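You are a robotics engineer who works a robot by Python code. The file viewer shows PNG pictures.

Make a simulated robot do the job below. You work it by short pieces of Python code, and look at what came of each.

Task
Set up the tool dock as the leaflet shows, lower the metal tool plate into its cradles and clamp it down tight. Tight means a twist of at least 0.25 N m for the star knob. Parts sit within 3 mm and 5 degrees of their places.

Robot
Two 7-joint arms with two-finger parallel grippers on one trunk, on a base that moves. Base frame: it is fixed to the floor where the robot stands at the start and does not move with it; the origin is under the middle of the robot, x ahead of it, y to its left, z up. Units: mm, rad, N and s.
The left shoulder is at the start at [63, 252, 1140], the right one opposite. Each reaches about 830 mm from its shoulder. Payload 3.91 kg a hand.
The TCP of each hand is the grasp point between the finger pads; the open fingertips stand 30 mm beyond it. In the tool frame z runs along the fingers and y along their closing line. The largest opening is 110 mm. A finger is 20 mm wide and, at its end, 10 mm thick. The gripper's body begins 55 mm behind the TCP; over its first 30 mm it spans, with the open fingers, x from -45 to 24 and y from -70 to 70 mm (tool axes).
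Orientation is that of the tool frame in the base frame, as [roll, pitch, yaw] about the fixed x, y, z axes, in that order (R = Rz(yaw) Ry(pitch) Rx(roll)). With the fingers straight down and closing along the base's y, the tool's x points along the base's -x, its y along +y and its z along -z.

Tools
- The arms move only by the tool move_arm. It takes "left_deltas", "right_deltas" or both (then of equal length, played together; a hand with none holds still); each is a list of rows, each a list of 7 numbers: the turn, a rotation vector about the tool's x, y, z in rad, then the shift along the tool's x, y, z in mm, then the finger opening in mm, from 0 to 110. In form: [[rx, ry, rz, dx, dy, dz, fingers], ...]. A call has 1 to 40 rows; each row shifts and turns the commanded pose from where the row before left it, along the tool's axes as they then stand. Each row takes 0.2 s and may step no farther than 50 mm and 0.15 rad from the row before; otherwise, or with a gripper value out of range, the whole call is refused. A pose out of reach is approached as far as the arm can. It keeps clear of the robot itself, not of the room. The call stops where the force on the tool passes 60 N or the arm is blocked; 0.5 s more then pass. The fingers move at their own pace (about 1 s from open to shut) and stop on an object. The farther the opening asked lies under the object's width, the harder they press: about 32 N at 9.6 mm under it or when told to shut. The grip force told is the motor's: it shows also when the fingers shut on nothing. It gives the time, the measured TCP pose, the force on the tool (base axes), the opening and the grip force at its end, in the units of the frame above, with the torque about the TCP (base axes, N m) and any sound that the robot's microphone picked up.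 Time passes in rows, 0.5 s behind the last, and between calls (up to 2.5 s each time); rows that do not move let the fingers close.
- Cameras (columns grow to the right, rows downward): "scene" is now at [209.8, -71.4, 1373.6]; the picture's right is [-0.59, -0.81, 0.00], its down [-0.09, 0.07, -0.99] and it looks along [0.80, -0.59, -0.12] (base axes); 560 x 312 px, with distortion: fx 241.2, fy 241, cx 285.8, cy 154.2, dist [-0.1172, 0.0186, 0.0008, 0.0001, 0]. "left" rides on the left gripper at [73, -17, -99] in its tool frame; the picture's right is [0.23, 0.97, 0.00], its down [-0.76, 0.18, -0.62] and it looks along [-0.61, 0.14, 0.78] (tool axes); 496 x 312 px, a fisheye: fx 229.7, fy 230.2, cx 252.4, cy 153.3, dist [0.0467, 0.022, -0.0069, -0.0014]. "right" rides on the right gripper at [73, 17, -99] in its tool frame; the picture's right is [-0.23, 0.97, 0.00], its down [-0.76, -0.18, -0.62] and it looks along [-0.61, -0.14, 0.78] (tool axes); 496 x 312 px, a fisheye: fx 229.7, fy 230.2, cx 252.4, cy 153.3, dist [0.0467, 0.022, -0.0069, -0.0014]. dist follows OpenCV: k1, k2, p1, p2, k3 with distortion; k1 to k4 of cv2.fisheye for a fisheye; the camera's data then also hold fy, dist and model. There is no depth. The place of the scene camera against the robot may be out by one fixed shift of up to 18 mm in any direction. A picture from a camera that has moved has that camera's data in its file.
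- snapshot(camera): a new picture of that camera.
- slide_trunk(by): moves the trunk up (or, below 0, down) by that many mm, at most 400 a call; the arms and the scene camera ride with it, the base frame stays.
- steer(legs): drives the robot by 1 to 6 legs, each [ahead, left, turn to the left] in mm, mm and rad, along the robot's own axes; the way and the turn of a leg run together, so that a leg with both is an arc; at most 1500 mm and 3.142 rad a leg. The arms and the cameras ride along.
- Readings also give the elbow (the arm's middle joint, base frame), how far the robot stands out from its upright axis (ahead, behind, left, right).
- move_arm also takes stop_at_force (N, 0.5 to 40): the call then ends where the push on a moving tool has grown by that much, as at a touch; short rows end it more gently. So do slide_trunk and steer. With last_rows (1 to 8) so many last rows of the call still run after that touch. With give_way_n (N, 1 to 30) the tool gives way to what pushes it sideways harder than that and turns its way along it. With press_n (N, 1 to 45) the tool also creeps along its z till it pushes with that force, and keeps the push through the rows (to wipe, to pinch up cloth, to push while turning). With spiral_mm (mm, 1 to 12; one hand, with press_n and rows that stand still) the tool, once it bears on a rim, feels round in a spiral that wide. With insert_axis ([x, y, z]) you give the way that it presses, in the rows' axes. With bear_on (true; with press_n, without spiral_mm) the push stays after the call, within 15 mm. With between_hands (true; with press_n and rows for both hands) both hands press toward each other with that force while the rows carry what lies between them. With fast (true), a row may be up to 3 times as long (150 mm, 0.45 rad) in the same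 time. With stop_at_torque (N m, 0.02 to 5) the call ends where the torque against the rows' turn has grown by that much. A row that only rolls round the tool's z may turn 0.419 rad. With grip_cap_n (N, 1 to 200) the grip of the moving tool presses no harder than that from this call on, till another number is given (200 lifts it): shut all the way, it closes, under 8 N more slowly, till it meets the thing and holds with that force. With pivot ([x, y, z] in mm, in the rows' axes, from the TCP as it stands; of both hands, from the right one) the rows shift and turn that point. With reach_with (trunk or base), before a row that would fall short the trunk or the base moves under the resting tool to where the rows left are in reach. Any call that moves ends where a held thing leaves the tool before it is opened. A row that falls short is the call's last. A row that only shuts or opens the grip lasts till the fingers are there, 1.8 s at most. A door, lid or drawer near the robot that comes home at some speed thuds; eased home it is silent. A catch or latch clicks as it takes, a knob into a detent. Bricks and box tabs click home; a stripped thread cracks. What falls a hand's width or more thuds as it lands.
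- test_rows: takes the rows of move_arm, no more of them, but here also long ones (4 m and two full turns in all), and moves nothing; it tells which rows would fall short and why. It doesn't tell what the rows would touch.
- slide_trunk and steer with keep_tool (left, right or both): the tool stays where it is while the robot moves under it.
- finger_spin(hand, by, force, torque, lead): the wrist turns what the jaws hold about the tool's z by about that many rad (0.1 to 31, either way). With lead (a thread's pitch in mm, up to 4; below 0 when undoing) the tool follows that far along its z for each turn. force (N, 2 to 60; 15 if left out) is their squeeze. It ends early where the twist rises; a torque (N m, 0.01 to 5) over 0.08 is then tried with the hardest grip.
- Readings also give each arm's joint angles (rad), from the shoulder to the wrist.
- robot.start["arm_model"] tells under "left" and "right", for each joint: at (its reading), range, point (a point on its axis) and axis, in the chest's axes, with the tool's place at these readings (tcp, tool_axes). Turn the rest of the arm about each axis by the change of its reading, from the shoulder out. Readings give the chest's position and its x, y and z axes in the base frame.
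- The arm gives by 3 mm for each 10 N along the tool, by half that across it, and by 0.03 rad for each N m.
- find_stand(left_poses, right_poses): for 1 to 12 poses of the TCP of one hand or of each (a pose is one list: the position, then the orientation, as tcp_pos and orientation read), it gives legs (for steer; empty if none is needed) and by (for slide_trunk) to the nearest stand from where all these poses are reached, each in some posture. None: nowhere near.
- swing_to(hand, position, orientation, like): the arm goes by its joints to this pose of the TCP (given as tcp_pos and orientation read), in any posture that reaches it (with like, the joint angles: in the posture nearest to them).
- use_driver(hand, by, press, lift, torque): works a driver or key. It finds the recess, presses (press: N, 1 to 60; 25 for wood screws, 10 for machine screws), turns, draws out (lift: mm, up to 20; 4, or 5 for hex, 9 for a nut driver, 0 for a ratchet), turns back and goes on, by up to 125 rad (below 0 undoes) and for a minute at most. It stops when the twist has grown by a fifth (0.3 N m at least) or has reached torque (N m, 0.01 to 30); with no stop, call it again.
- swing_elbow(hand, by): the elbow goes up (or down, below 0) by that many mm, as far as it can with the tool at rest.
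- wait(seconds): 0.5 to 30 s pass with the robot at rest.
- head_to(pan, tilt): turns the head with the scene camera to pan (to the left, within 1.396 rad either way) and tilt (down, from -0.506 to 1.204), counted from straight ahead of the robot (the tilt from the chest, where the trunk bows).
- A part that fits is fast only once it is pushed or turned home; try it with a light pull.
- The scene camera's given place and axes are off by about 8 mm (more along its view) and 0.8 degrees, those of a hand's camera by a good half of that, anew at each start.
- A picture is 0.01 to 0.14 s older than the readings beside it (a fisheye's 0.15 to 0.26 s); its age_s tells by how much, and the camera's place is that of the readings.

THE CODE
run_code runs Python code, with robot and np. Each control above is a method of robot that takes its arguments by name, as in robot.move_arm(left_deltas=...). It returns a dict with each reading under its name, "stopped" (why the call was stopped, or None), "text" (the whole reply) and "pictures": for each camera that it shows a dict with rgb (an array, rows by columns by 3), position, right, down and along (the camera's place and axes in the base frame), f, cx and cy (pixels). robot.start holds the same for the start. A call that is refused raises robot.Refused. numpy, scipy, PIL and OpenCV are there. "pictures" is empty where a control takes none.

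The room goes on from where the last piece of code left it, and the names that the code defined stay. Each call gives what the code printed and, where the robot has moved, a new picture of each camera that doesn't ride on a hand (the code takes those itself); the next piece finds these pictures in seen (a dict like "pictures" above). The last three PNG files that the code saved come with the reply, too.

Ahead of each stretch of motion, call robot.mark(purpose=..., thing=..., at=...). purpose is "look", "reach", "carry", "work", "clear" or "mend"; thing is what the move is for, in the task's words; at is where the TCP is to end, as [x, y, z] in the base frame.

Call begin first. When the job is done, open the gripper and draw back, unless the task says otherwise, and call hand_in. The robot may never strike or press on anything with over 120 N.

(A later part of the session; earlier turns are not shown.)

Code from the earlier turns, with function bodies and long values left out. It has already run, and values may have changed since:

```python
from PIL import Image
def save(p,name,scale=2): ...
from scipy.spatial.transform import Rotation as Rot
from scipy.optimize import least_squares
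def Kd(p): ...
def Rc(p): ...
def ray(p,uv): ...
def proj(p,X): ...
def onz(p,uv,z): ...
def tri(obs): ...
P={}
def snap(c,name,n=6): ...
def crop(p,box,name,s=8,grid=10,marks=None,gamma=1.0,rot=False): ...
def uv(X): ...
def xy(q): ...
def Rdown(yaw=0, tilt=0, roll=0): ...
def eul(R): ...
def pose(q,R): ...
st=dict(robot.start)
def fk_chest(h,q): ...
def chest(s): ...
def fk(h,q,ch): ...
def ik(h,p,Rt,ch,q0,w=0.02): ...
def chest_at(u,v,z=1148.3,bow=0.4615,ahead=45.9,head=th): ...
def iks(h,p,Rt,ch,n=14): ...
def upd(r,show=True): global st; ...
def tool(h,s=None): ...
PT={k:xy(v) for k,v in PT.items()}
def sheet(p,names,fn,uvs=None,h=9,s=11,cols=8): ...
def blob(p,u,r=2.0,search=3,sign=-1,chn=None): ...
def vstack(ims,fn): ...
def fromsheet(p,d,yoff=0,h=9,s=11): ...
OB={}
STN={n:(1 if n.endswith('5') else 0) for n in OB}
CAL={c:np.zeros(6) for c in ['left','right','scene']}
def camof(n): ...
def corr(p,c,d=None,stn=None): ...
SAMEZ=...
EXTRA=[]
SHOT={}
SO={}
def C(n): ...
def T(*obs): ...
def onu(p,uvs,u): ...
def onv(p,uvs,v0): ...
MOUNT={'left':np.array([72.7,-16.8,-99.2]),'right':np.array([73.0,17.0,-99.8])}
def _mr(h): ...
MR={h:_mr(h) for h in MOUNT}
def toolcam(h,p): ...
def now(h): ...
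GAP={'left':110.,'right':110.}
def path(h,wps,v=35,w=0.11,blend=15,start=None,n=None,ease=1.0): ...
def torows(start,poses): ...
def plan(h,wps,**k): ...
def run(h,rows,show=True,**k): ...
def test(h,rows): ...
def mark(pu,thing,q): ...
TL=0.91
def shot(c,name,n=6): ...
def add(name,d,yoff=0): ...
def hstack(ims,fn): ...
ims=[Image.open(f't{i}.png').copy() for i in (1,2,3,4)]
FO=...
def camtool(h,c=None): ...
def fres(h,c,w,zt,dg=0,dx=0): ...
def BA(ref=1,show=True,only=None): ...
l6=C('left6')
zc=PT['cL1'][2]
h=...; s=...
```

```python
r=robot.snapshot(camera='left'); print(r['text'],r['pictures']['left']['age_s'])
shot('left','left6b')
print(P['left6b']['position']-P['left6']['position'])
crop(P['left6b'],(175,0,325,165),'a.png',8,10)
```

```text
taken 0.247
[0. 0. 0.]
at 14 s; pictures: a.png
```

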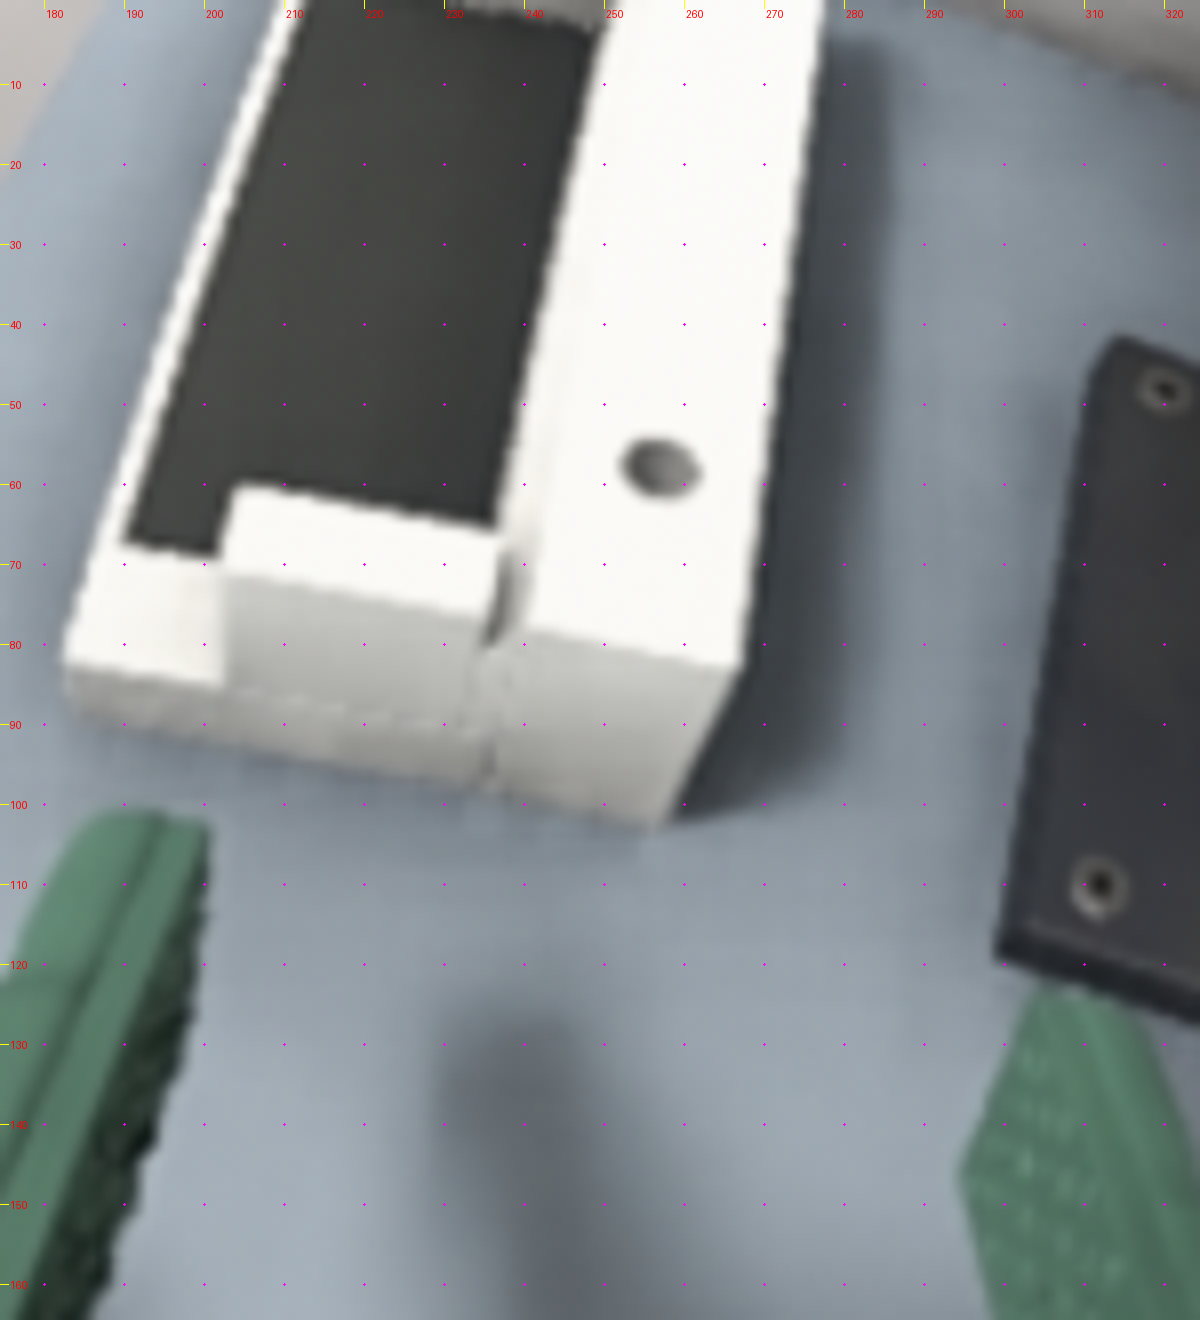

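```python
FO['left']=FO['left'][:4]
BA(only=['cL1','cL2','pRn','pRf'])
def still(rows,n=1): return rows+[[0,0,0,0,0,0,rows[-1][6]]]*n
def cradle_frame(a,b):
    a,b=uv(PT[a]),uv(PT[b]); d=b-a; return (a+b)/2,np.arctan2(d[1],d[0])
c,yL=cradle_frame('cL1','cL2'); RL=Rdown(yL,TL,np.pi)
e1=np.array([np.cos(yL),np.sin(yL),0]); e2=np.array([-np.sin(yL),np.cos(yL),0])
g=c-17.5*e1+2.2*e2; g[2]=c[2]+6.5; print(g,np.degrees(yL))
mark('reach','left cradle',g)
r=run('left',still(plan('left',[(g+[-15,-1.4,30],RL,50),(g+[0,0,14],RL,50)],v=35,blend=10)))
shot('left','left7'); shot('scene','scene7')
crop(P['left7'],(120,0,380,230),'a.png',5,10,marks=proj(C('left7'),[PT['cL1'],PT['cL2']])); crop(P['scene7'],(80,100,280,260),'b.png',6,10)
```

```text
left [ 1.23 -0.91 -2.05] [ 0.39 -0.    0.21] sd [0.32 0.75 1.19] [0.08 0.07 0.09]
right [ 2.16 -5.84  3.91] [-0.22  0.27 -0.04] sd [0.39 0.85 1.18] [0.11 0.1  0.1 ]
scene [ 4.08 10.62 -5.61] [ 0.49 -0.82 -0.55] sd [1.05 1.14 1.17] [0.09 0.1  0.08]
{0: (array([ 0.92, -0.83]), np.float64(-0.09)), 1: (array([0., 0.]), np.float64(0.0))} finger [ 9.4  26.27  0.1 ]
scene2 rms 0.16 [ 0.39  0.31 -1.12] [0.   0.01 0.  ] []
scene4 rms 0.19 [-0.49  0.45  0.24] [0.05 0.03 0.05] []
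left0 rms 0.21 [-0.1   0.36  0.12] [0.06 0.02 0.04] []
right0 rms 0.23 [ 0.73 -0.15 -0.12] [ 0.01 -0.04 -0.03] []
scene1 rms 0.18 [-0.79 -0.02  0.88] [-0.04 -0.02  0.01] []
left6 rms 0.12 [ 0.46 -1.36 -0.12] [-0.03 -0.01  0.05] []
cL1 [892.9  59.4 901.6] [1.2 0.7 1.5]
cL2 [982.3  67.7 901.5] [1.3 0.9 1.6]
pRn [ 590.4 -251.2  898.8] [0.9 0.8 1.5]
pRf [ 680.3 -251.9  898.8] [0.9 0.8 1.5]
[919.96  64.1  908.05] 5.345405578146151
t 15.3 stopped: None
  >> left joints allow a turn about the tool's z of: [4.887, -2.094]
  left uvz [919.1  64.1 922.4] F [0.3 0.5 0.2] T [-0.03  0.01  0.02] gap 50.5 grip 0.1 q [ 1.92  0.38 -1.69  1.24 -2.52  0.97  1.33]
  right uvz [ 506.4 -460.3 1390.9] F [0.6 0.7 0.1] T [0.   0.04 0.  ] gap 109.9 grip 0.0 q [ 0.54  2.56  0.41  1.4  -0.55  2.01 -2.88]
at 15 s; pictures: scene, a.png, b.png
```

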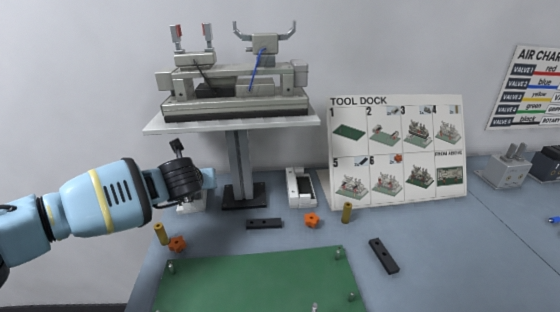

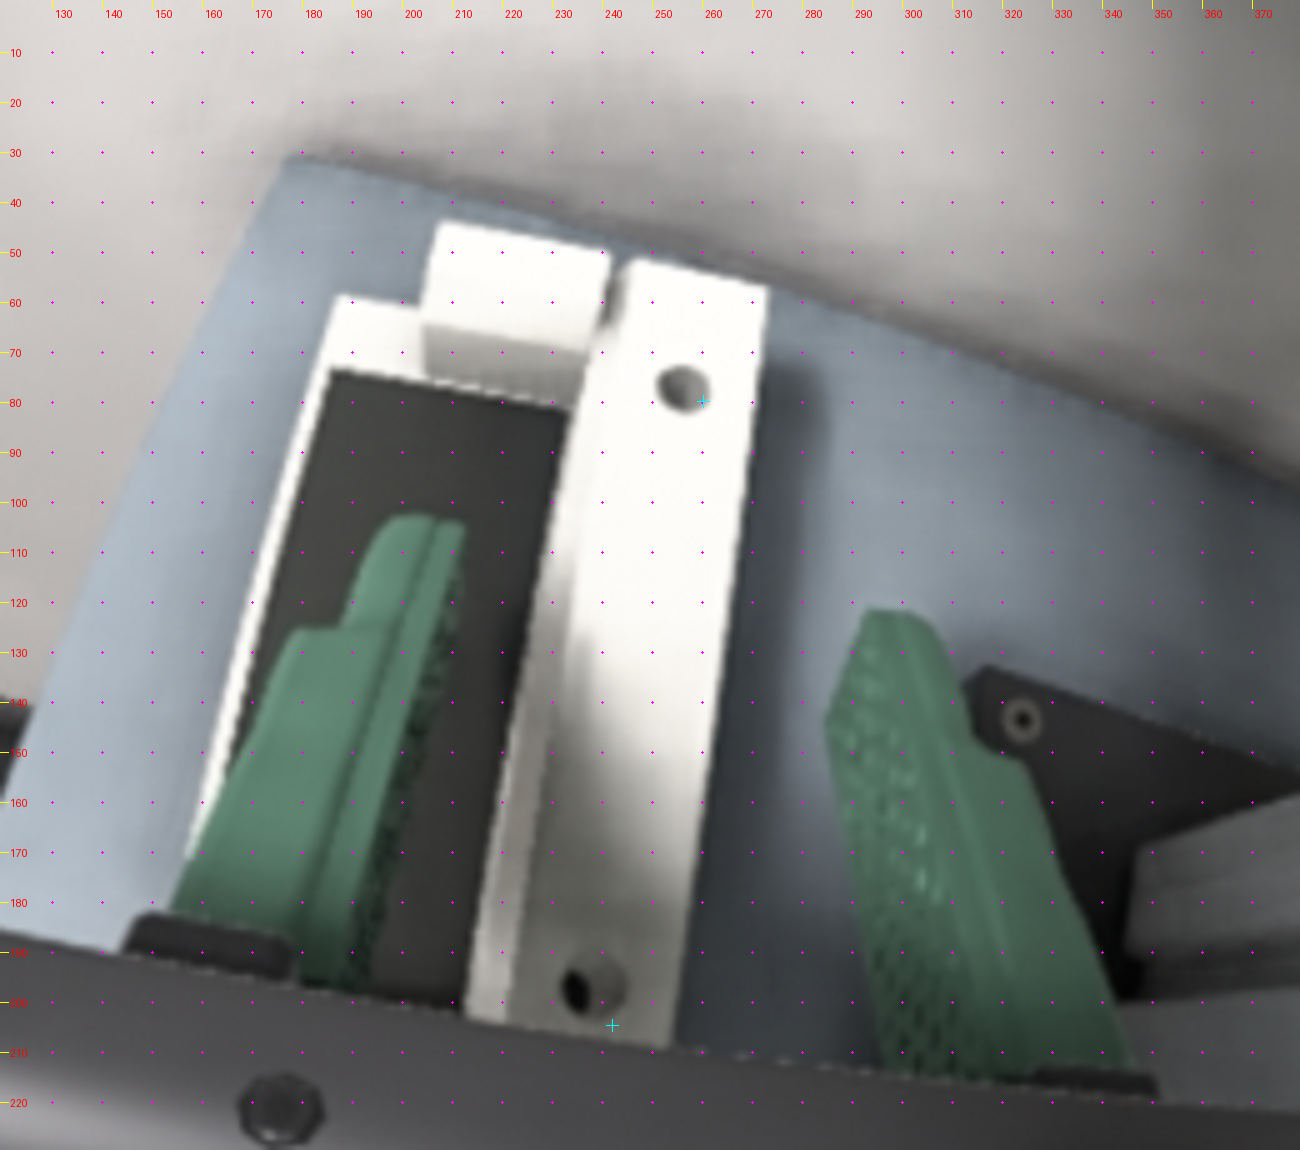

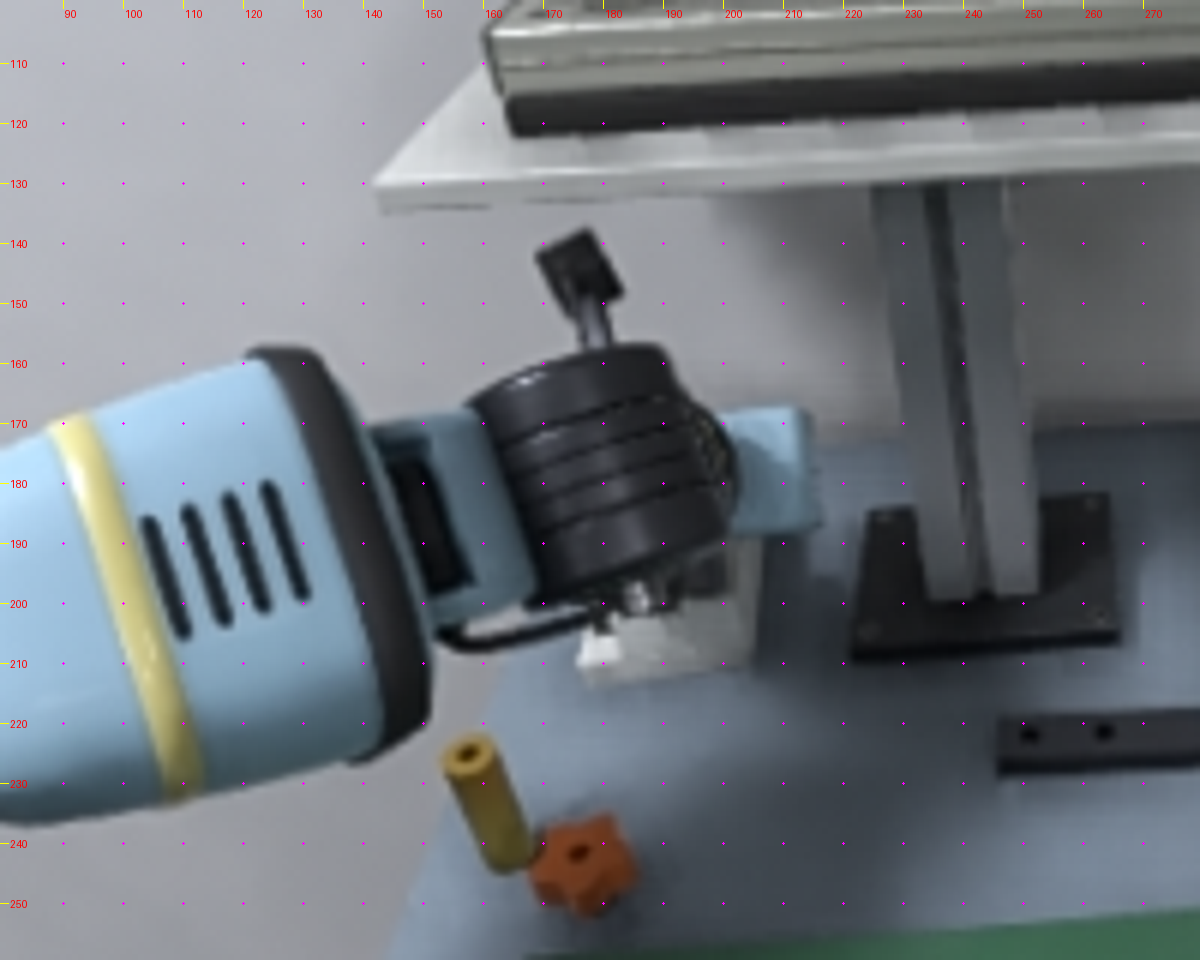

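```python
def auto(name,names,search=2.5,rmm=3.6,sign=-1):
    c=C(name); o={}
    for n in names:
        u=proj(c,PT[n]); d=np.linalg.norm(PT[n]-c['position']); r=max(1.3,rmm*c['f']/d)
        o[n]=blob(c,u,r=r,search=search,sign=sign)
    OB.setdefault(name,{}).update(o); return o
o=auto('scene7',['slL','slR','knR','bLm','bLe','bRm','bRe','cR1'],2)
sheet(C('scene7'),list(o),'a.png',uvs=o)
k=blob(P['scene7'],(176,241.5),1.6,1.5)
print('knob now',uv(onz(C('scene7'),k,PT['knL'][2])),'was',uv(PT['knL']))
crop(P['left7'],(222,60,282,215),'b.png',9,10)
vstack([Image.fromarray(P[n]['rgb'][195:275,130:240]).resize((660,480),Image.BICUBIC) for n in ['scene5','scene6','scene7']],'c.png')
```

```text
knob now [750.71  88.28 887.87] was [808.68  55.85 887.87]
at 15 s; pictures: a.png, b.png, c.png
```

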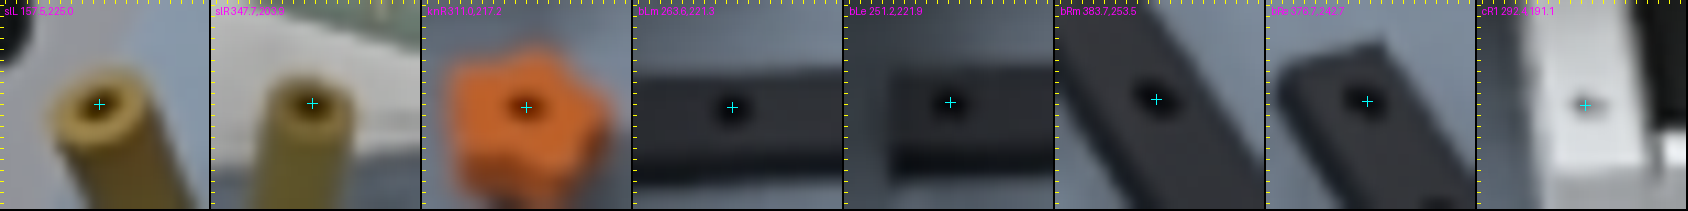

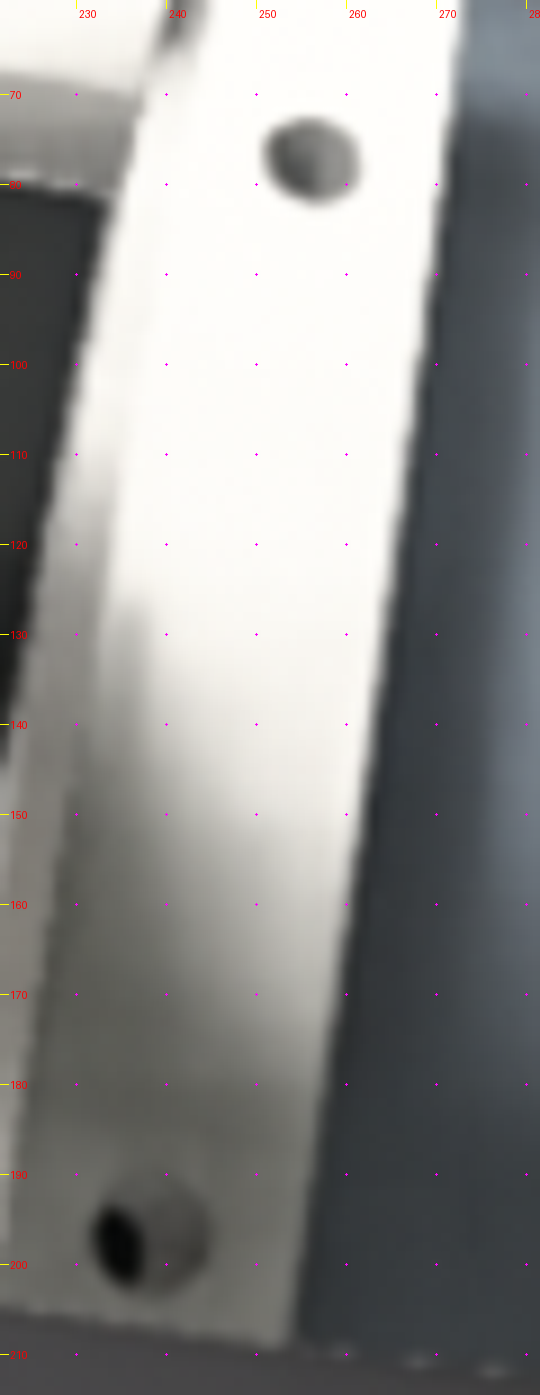

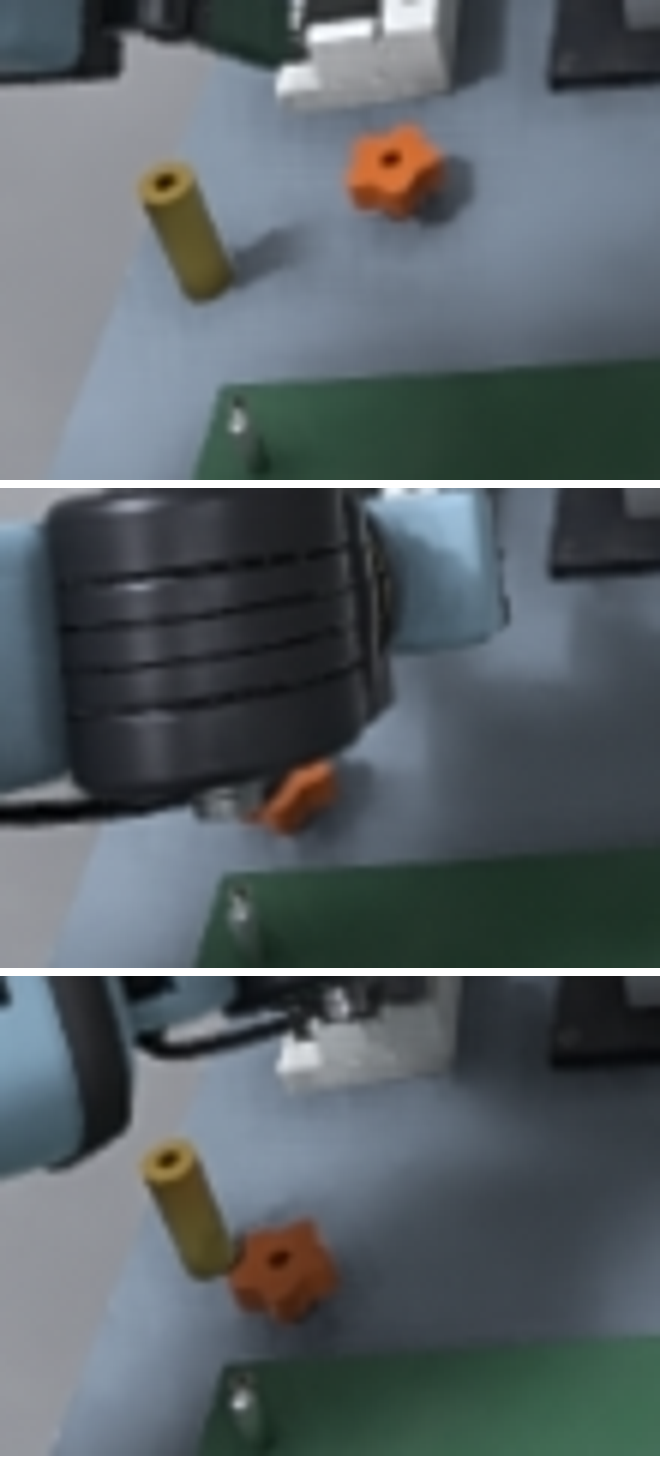

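```python
PT['knL2']=onz(C('scene7'),k,PT['knL'][2]); OB['scene7']['knL2']=k; SAMEZ[1].append('knL2')
OB['left7']={'cL1':np.array([238.2,196.8]),'cL2':np.array([256.1,77.4])}
PT['s1']=xy([873,-3,874]);PT['s2']=xy([958,-6,874]);PT['s3']=xy([873,-108,874]); SAMEZ.append(['s1','s2','s3'])
for n,d in {'left5':{'s1':(320.3,53),'s2':(324.7,12.5),'s3':(373,71.7)},'left6':{'s1':(312,110),'s2':(320,48.2),'s3':(392,140.3)},'left7':{'s2':(324,143.4)}}.items():
    for k_,u in d.items(): OB[n][k_]=blob(P[n],u,1.6,1.0) if n!='left5' else np.array(u)
BA(only=['cL1','cL2','pRn','pRf','knL2'])
def pose_est(h,name):
    # tool pose in the fitted frame, from the picture's fitted camera pose
    c=C(name); ct=camtool(h); Rm=Rc(c)@Rc(ct).T
    return c['position']-Rm@ct['position'],Rm
p,Rm=pose_est('left','left7'); print(uv(p),np.degrees(Rot.from_matrix(Rm@RL.T).as_rotvec()))
c,yL=cradle_frame('cL1','cL2'); print(c,np.degrees(yL))
```

```text
left [ 1.45 -1.02 -2.03] [ 0.39 -0.08  0.14] sd [0.31 0.73 1.17] [0.08 0.07 0.09]
right [ 2.33 -5.95  3.76] [-0.24  0.2  -0.08] sd [0.38 0.83 1.17] [0.11 0.1  0.1 ]
scene [ 4.51 11.05 -5.2 ] [ 0.46 -0.85 -0.57] sd [1.03 1.1  1.15] [0.08 0.09 0.07]
{0: (array([ 0.59, -0.14]), np.float64(-0.06)), 1: (array([0., 0.]), np.float64(0.0))} finger [ 9.41 26.39  0.15]
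left0 rms 0.22 [-0.11  0.44 -0.13] [0.11 0.04 0.05] []
right0 rms 0.24 [ 0.69 -0.41 -0.09] [-0.01 -0.03 -0.05] []
scene1 rms 0.19 [-0.82 -0.07  0.95] [-0.04 -0.02  0.01] []
left6 rms 0.15 [ 1.7  -0.58 -1.34] [0.02 0.01 0.08] []
scene7 rms 0.12 [-0.04 -0.16 -0.11] [-0.01  0.01 -0.01] []
left7 rms 0.21 [-1.85 -1.35  1.72] [-0.06  0.02 -0.03] []
cL1 [895.5  60.5 898.7] [1.  0.5 1.4]
cL2 [985.   69.1 898.6] [1.1 0.6 1.4]
pRn [ 591.3 -251.5  896.7] [0.8 0.7 1.4]
pRf [ 681.4 -252.1  896.7] [0.9 0.7 1.4]
knL2 [751.7  88.4 885.4] [1.4 0.9 1.4]
[919.84  63.43 926.53] [-0.07 -0.12 -0.02]
[940.24  64.84 898.63] 5.472025887676914
at 15 s; pictures: none, as the robot has not moved
```

```python
def rel(h,d,n=None,g=None,Rw=None,v=12):
    # straight relative move, d in (u,v,z); Rw: extra world turn
    p0,R0=now(h); d=xy(d); n=n or max(1,int(np.ceil(np.linalg.norm(d)/v))); g=GAP[h] if g is None else g
    rv=np.zeros(3) if Rw is None else np.array(Rw)
    return torows((p0,R0),[(p0+d*(i+1)/n,Rot.from_rotvec(rv*(i+1)/n).as_matrix()@R0,g) for i in range(n)])
r=run('left',rel('left',[2.5,2,-20.5],n=5),stop_at_force=4)
```

```text
t 16.8 stopped: None
  >> left joints allow a turn about the tool's z of: [4.887, -2.094]
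  left uvz [920.5  66.8 901.9] F [0.5 0.3 0. ] T [-0.    0.01  0.  ] gap 50.5 grip 0.1 q [ 1.9   0.37 -1.73  1.22 -2.54  0.94  1.36]
  right uvz [ 505.1 -459.1 1390.7] F [ 0.6  0.4 -0.1] T [ 0.01 -0.03  0.03] gap 109.9 grip 0.0 q [ 0.54  2.56  0.41  1.39 -0.55  2.02 -2.88]
at 17 s; pictures: scene
```

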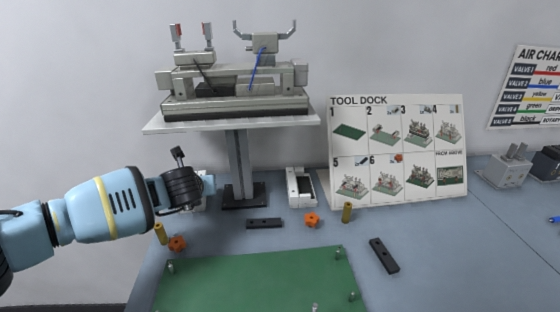

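```python
shot('left','left8a')
r=run('left',[[0,0,0,0,0,0,0]])
shot('left','left8')
crop(P['left8a'],(150,20,340,225),'t1.png',4,10); crop(P['left8'],(150,20,340,225),'t2.png',4,10)
hstack([Image.open('t1.png'),Image.open('t2.png')],'a.png')
```

```text
t 17.5 stopped: None
  >> left joints allow a turn about the tool's z of: [4.887, -2.094]
  left uvz [920.5  66.5 901.9] F [1.3 0.1 0.5] T [-0.05  0.2  -0.01] gap 25.8 grip 32.3 q [ 1.9   0.37 -1.73  1.22 -2.54  0.94  1.36]
  right uvz [ 505.1 -459.3 1390.6] F [-0.2 -0.1  0.3] T [0.03 0.   0.  ] gap 109.9 grip 0.1 q [ 0.54  2.56  0.41  1.39 -0.55  2.02 -2.88]
at 18 s; pictures: scene, t1.png, t2.png, a.png
```

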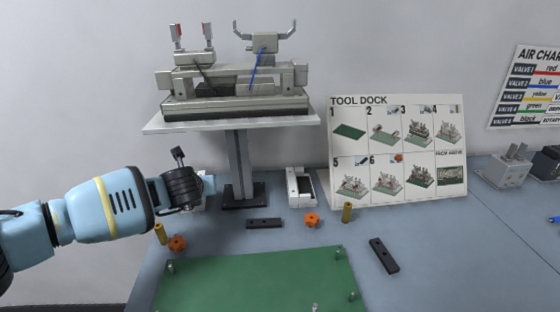

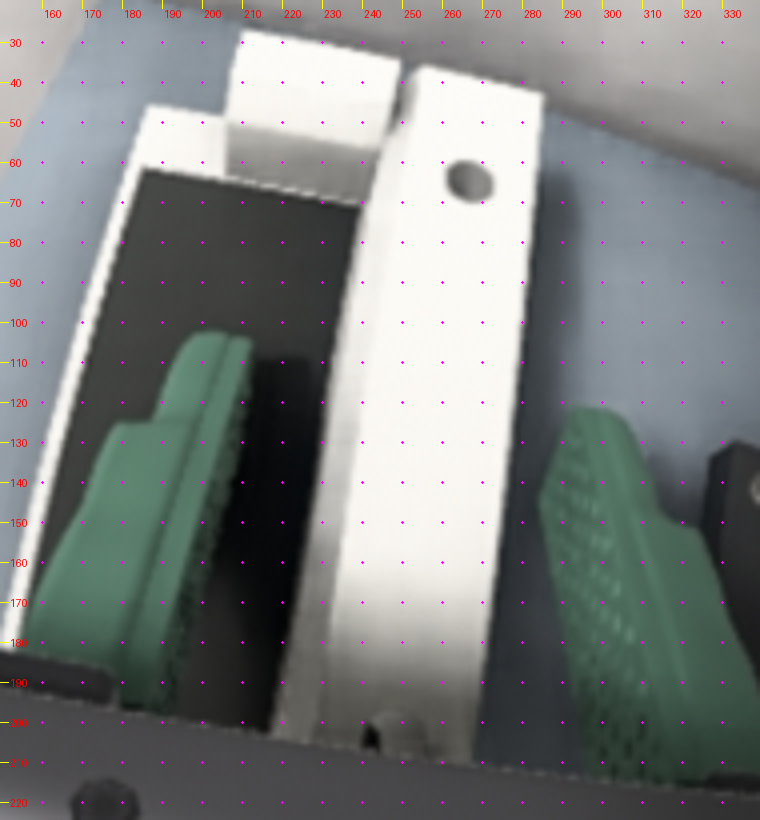

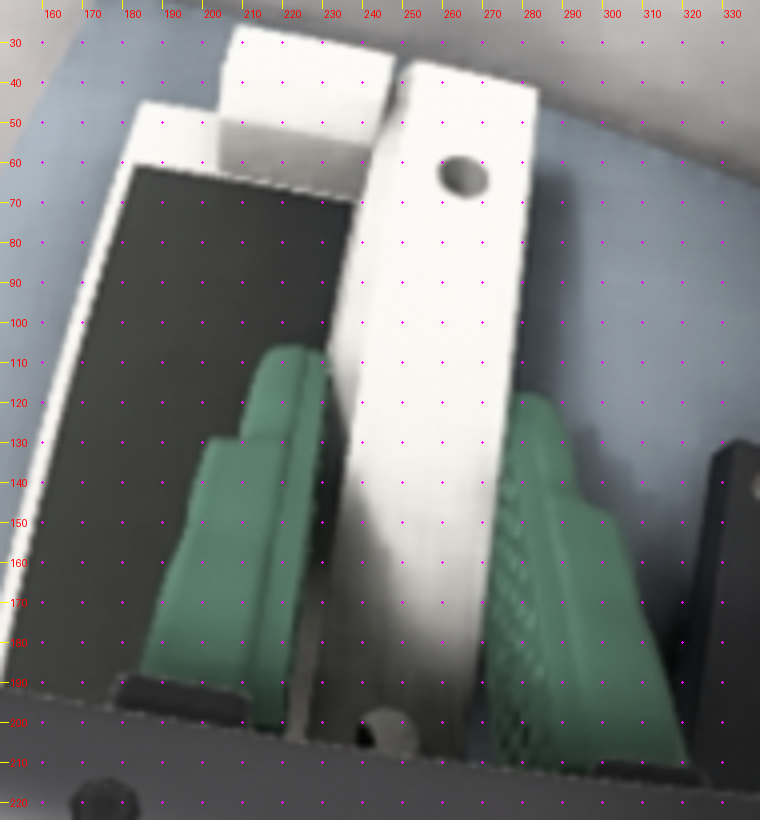

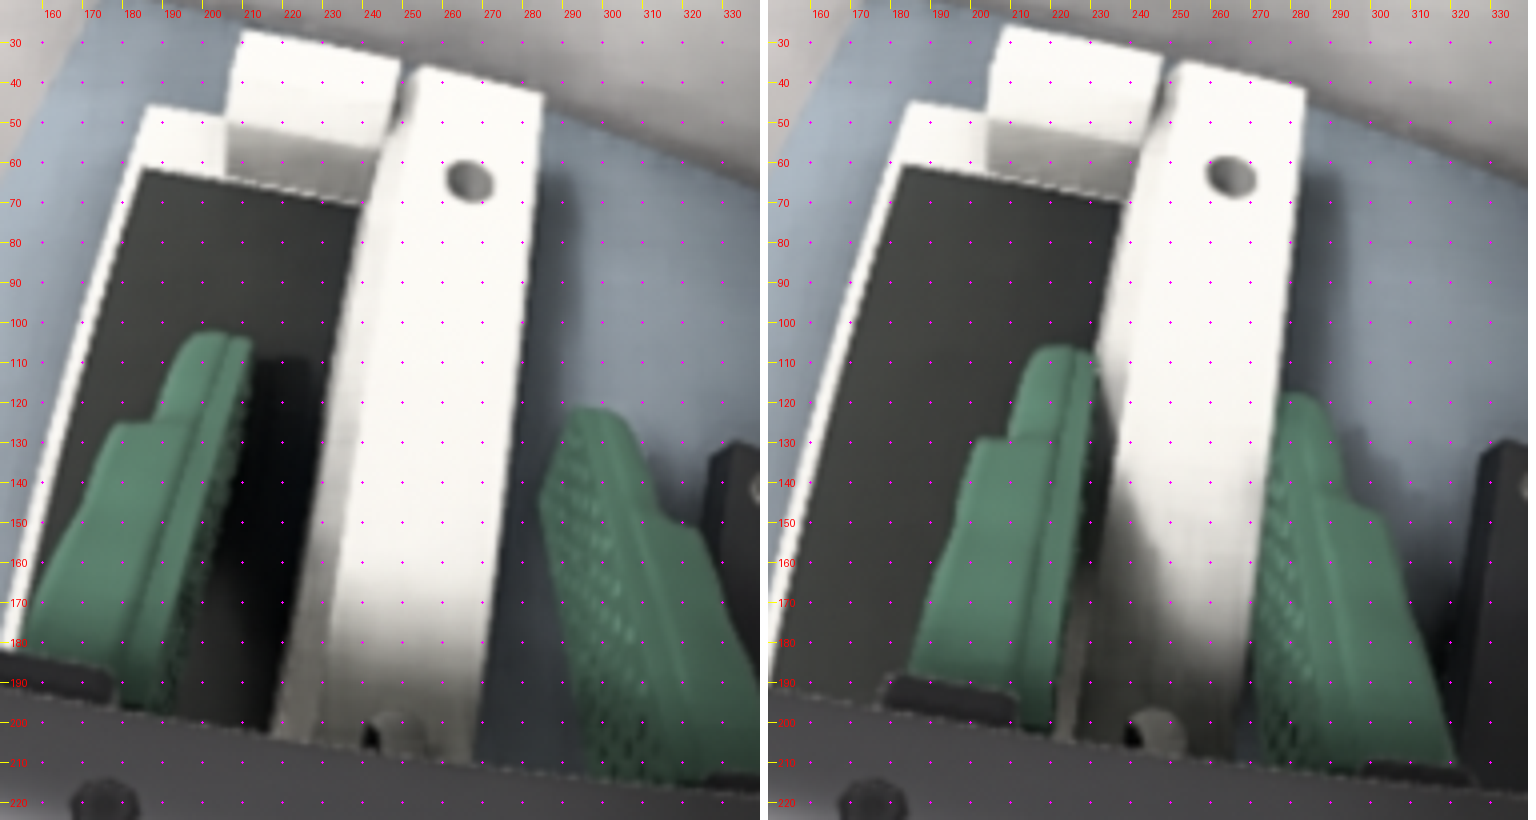

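```python
yB=np.radians(-0.5); RB=Rdown(yB,TL,np.pi)
mark('carry','left cradle',[618,-250,912])
rows=plan('left',[([920.5,66,937],RL),([880,52,937],RL),([790,22,939],RL),([720,-40,985],RB),([640,-140,990],RB),([603,-195,985],RB)],v=32,blend=10)
r=run('left',still(rows))
shot('left','left9'); shot('scene','scene9')
crop(P['left9'],(120,0,400,230),'a.png',5,10,marks=proj(C('left9'),[PT[n] for n in ['pRn','pRf','kFR']]))
```

```text
t 21.3 stopped: None
  >> left joints allow a turn about the tool's z of: [0.698, -1.222]
  left uvz [ 607.6 -194.6  985. ] F [ 6.7  2.  -3.9] T [ 0.03 -0.18 -0.22] gap 25.8 grip 32.3 q [ 2.21 -0.14 -1.79  1.91 -2.3   1.72  2.06]
  right uvz [ 508.2 -459.6 1390.6] F [-0.3  0.5 -0.3] T [-0.04 -0.02 -0.01] gap 109.9 grip 0.0 q [ 0.54  2.56  0.41  1.39 -0.55  2.02 -2.89]
at 21 s; pictures: scene, a.png
```

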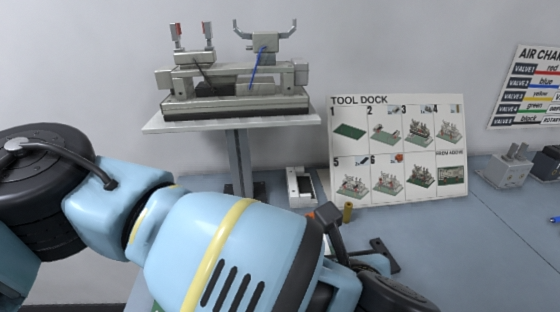

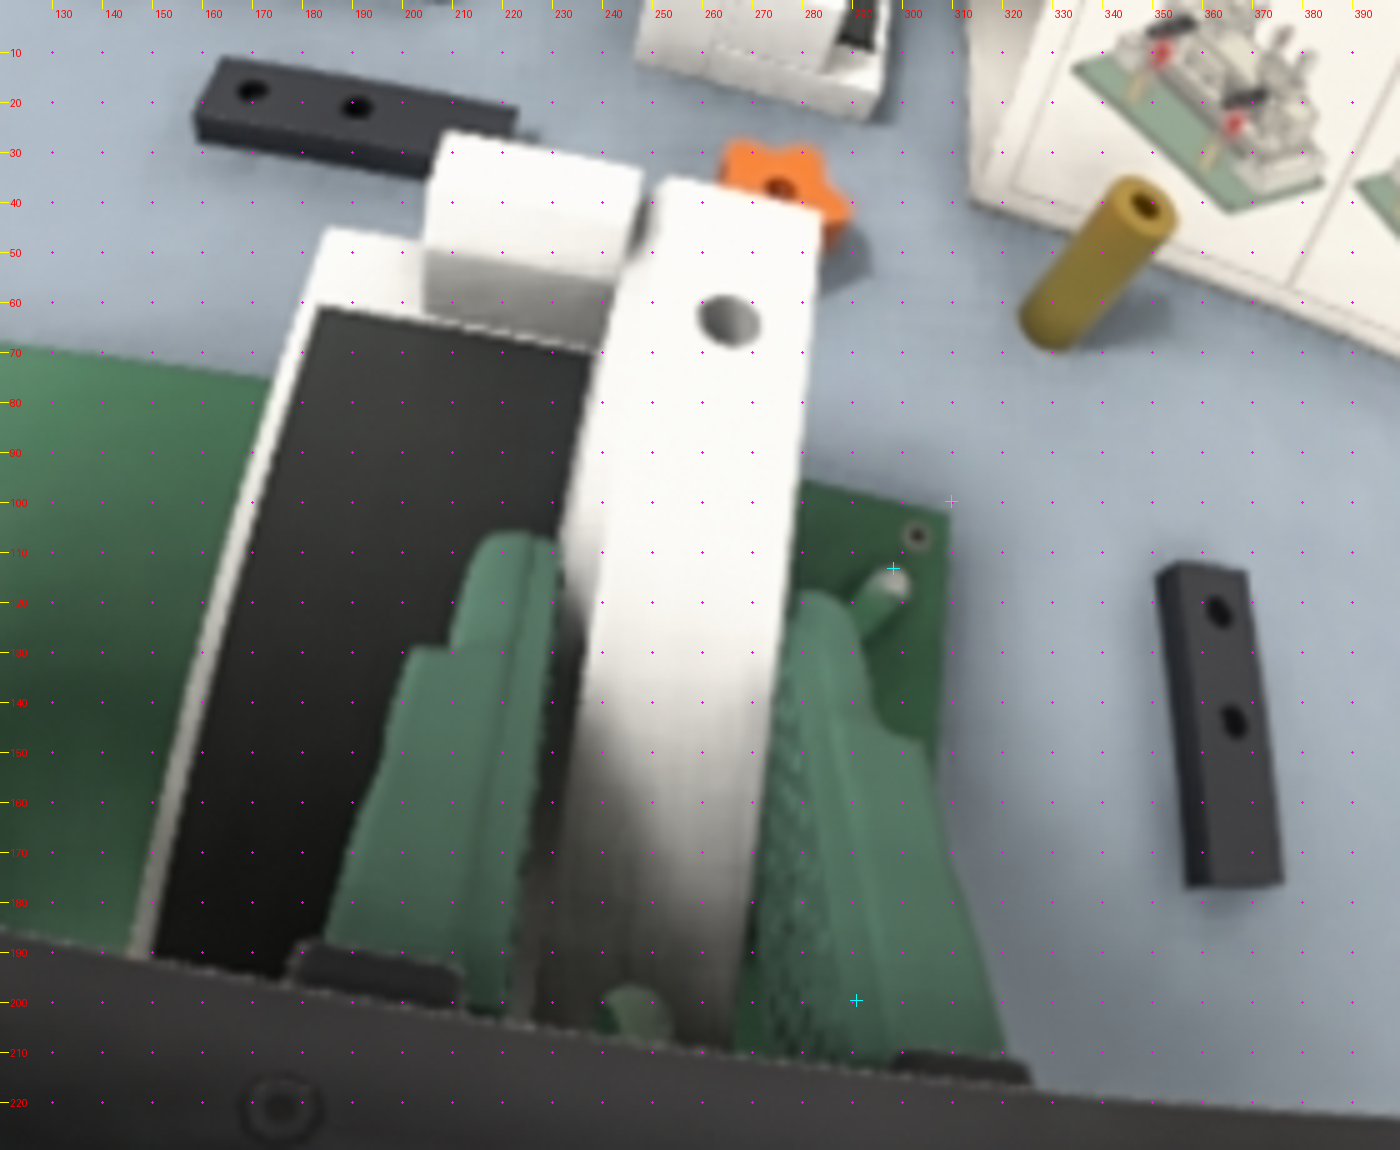

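```python
print(r['text'])
shot('right','right9'); save(P['right9'],'a.png',3); save(P['scene9'],'b.png',3)
print(uv(fk('left',st['left_joint angles'],chest(st))[2]))
```

```text
time_s: 21.3
left_tcp_pos: [572.2, -282.3, 985.0]
left_orientation: [-3.138, -0.914, -0.166]
left_ft_force: [6.9, 1.0, -3.9]
left_torque: [0.0, -0.18, -0.22]
left_finger_gap: 25.8
left_gripper_force: 32.3
left_joint angles: [2.206, -0.143, -1.789, 1.913, -2.304, 1.723, 2.061]
left_elbow: [565.4, 4.5, 1182.7]
right_tcp_pos: [434.7, -529.7, 1390.6]
right_orientation: [-3.141, 0.0, 3.002]
right_ft_force: [-0.2, 0.5, -0.3]
right_torque: [-0.04, -0.01, -0.01]
right_finger_gap: 109.9
right_gripper_force: 0.0
right_joint angles: [0.543, 2.564, 0.408, 1.386, -0.548, 2.019, -2.887]
right_elbow: [162.6, -543.5, 1425.0]
left joints allow a turn about the tool's z of: [0.698, -1.222]
trunk travel left (down, up): [-401.0, 113.0]
robot x, y, heading: [156.1, -118.2, -0.147]
stands out: [464.0, 290.0, 315.0, 498.0]
chest position: [204.5, -122.2, 1146.6]
chest axes: [[0.8838, -0.1254, -0.4508], [0.1404, 0.9901, -0.0003], [0.4464, -0.063, 0.8926]]
head pan, tilt: [-0.148, 0.552]
[[ 236.81   91.5  1137.53]
 [ 236.28  161.5  1137.51]
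 [ 333.86  147.97 1154.01]
 [ 558.57   87.51 1185.34]
 [ 544.36  -11.14 1160.37]
 [ 457.46 -192.05 1102.32]
 [ 500.99 -192.59 1068.76]]
at 21 s; pictures: a.png, b.png
```

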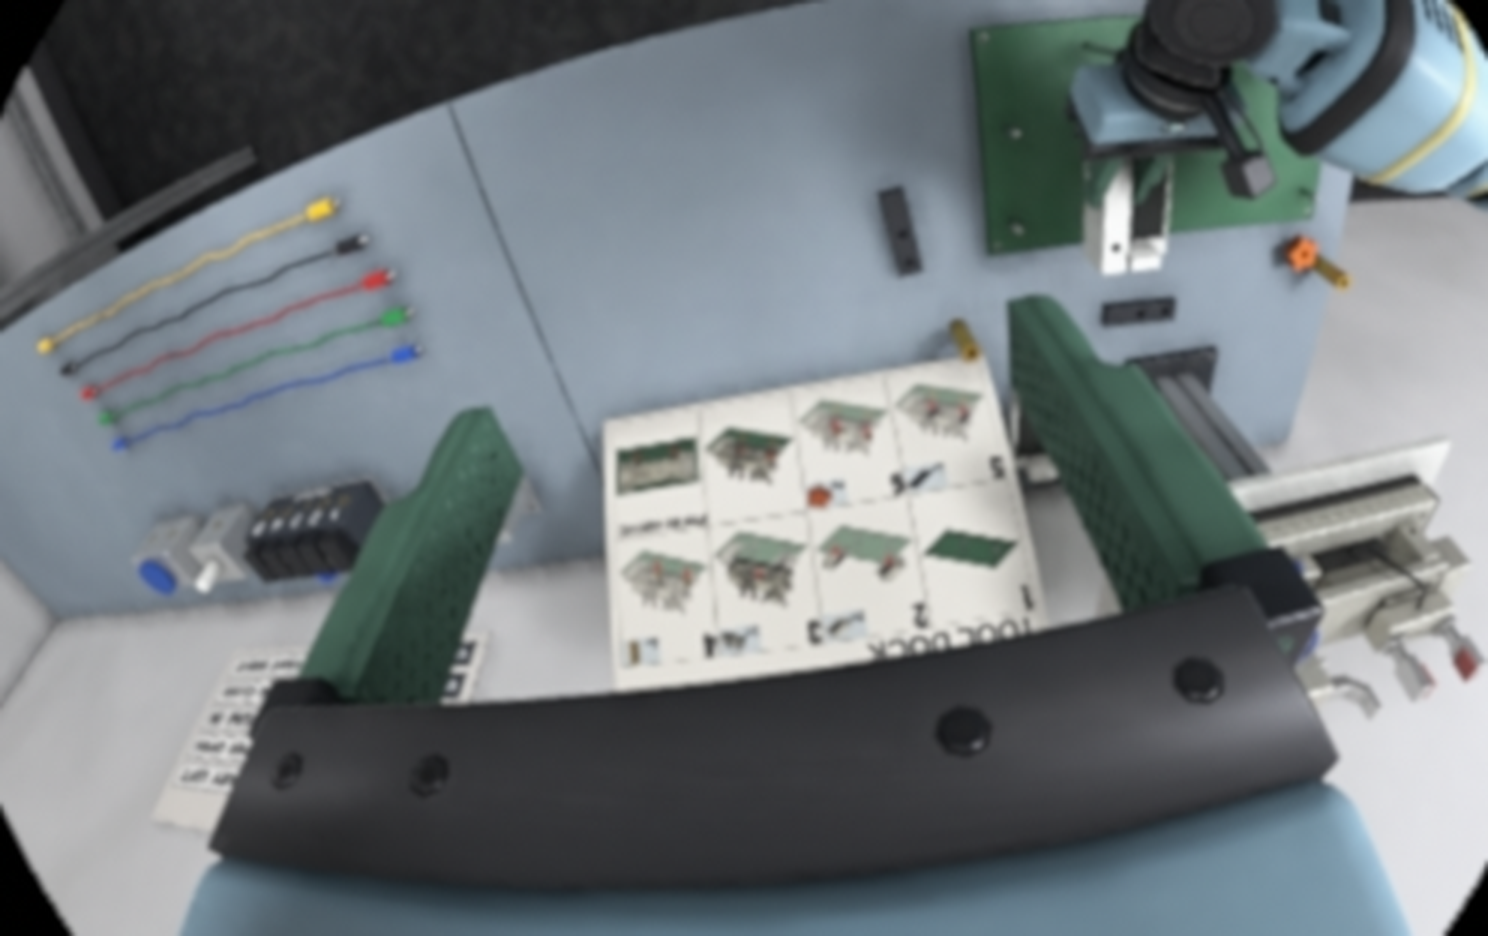

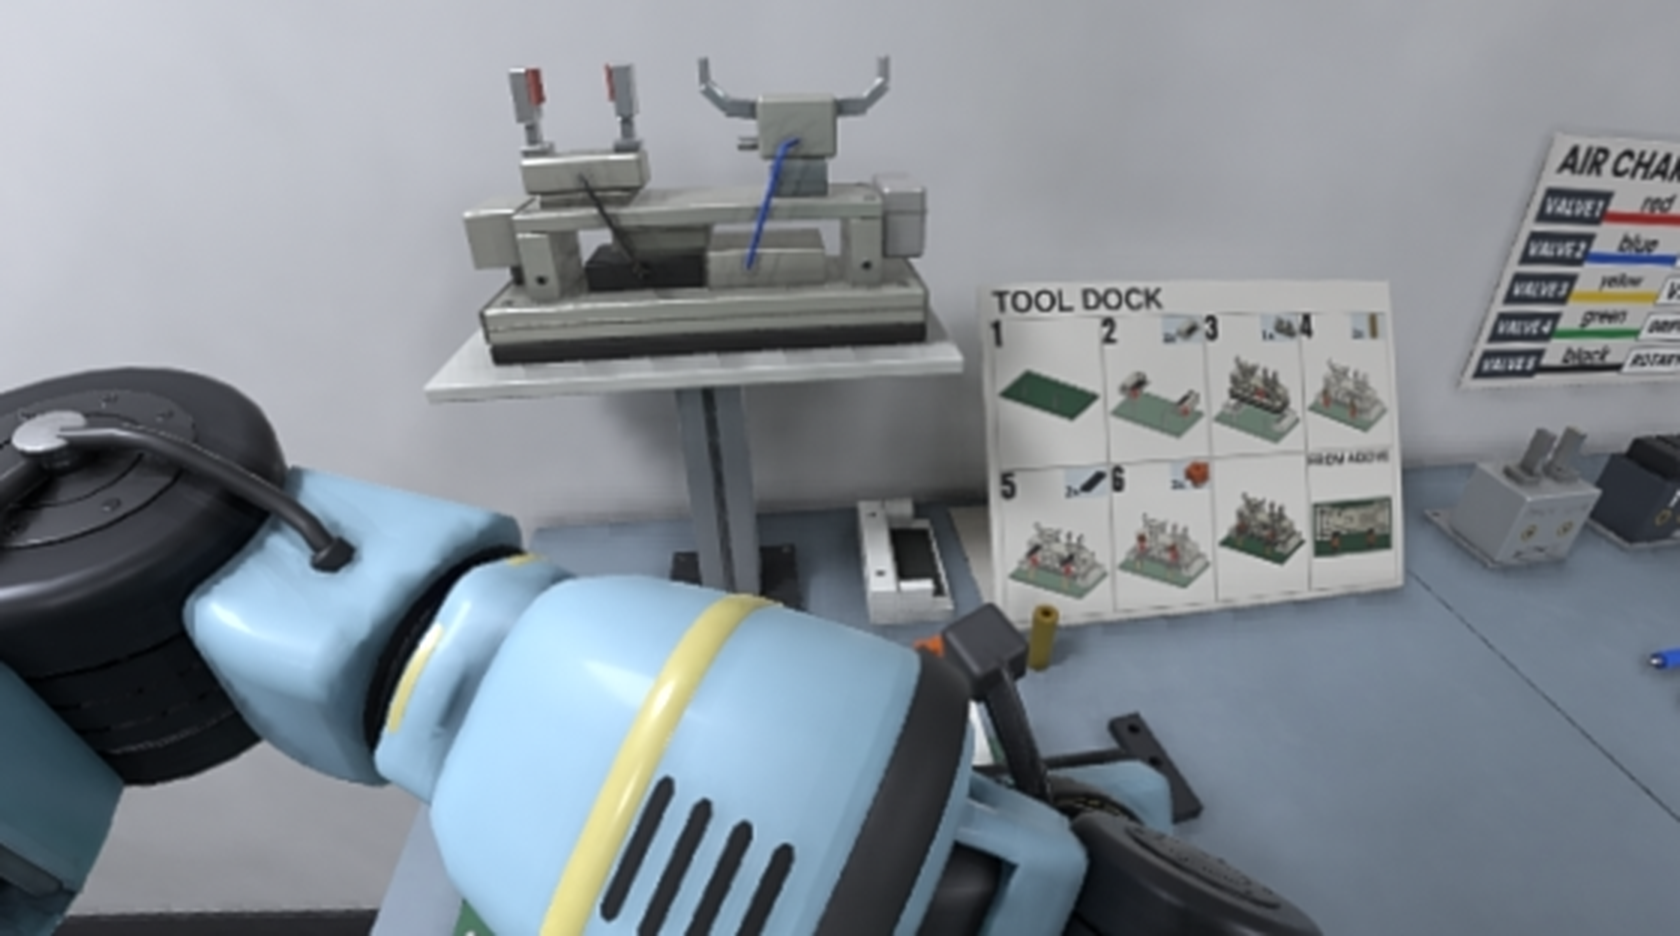

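```python
r=upd(robot.wait(seconds=0.5))
shot('left','left9'); shot('right','right9')
o=auto('left9',['slR','bLm','bLe','bRm','bRe'],3.5)
o2={'pRf':np.array([298,116.3]),'kFR':np.array([309.8,102.3])}
sheet(C('left9'),list(o)+list(o2),'a.png',uvs={**o,**o2})
crop(P['left9'],(230,185,265,215),'b.png',20,5,gamma=0.6)
crop(P['left9'],(245,28,290,80),'c.png',16,5,gamma=2)
```

```text
t 21.8 stopped: None
  left uvz [ 607.6 -194.7  985. ] F [ 6.4  0.6 -3.1] T [-0.04 -0.16 -0.26] gap 25.8 grip 31.4 q [ 2.21 -0.14 -1.79  1.92 -2.31  1.72  2.06]
  right uvz [ 507.9 -460.  1390.6] F [0.  0.5 0.8] T [ 0.03  0.02 -0.02] gap 109.9 grip 0.1 q [ 0.54  2.56  0.41  1.39 -0.55  2.02 -2.89]
at 22 s; pictures: scene, a.png, b.png, c.png
```

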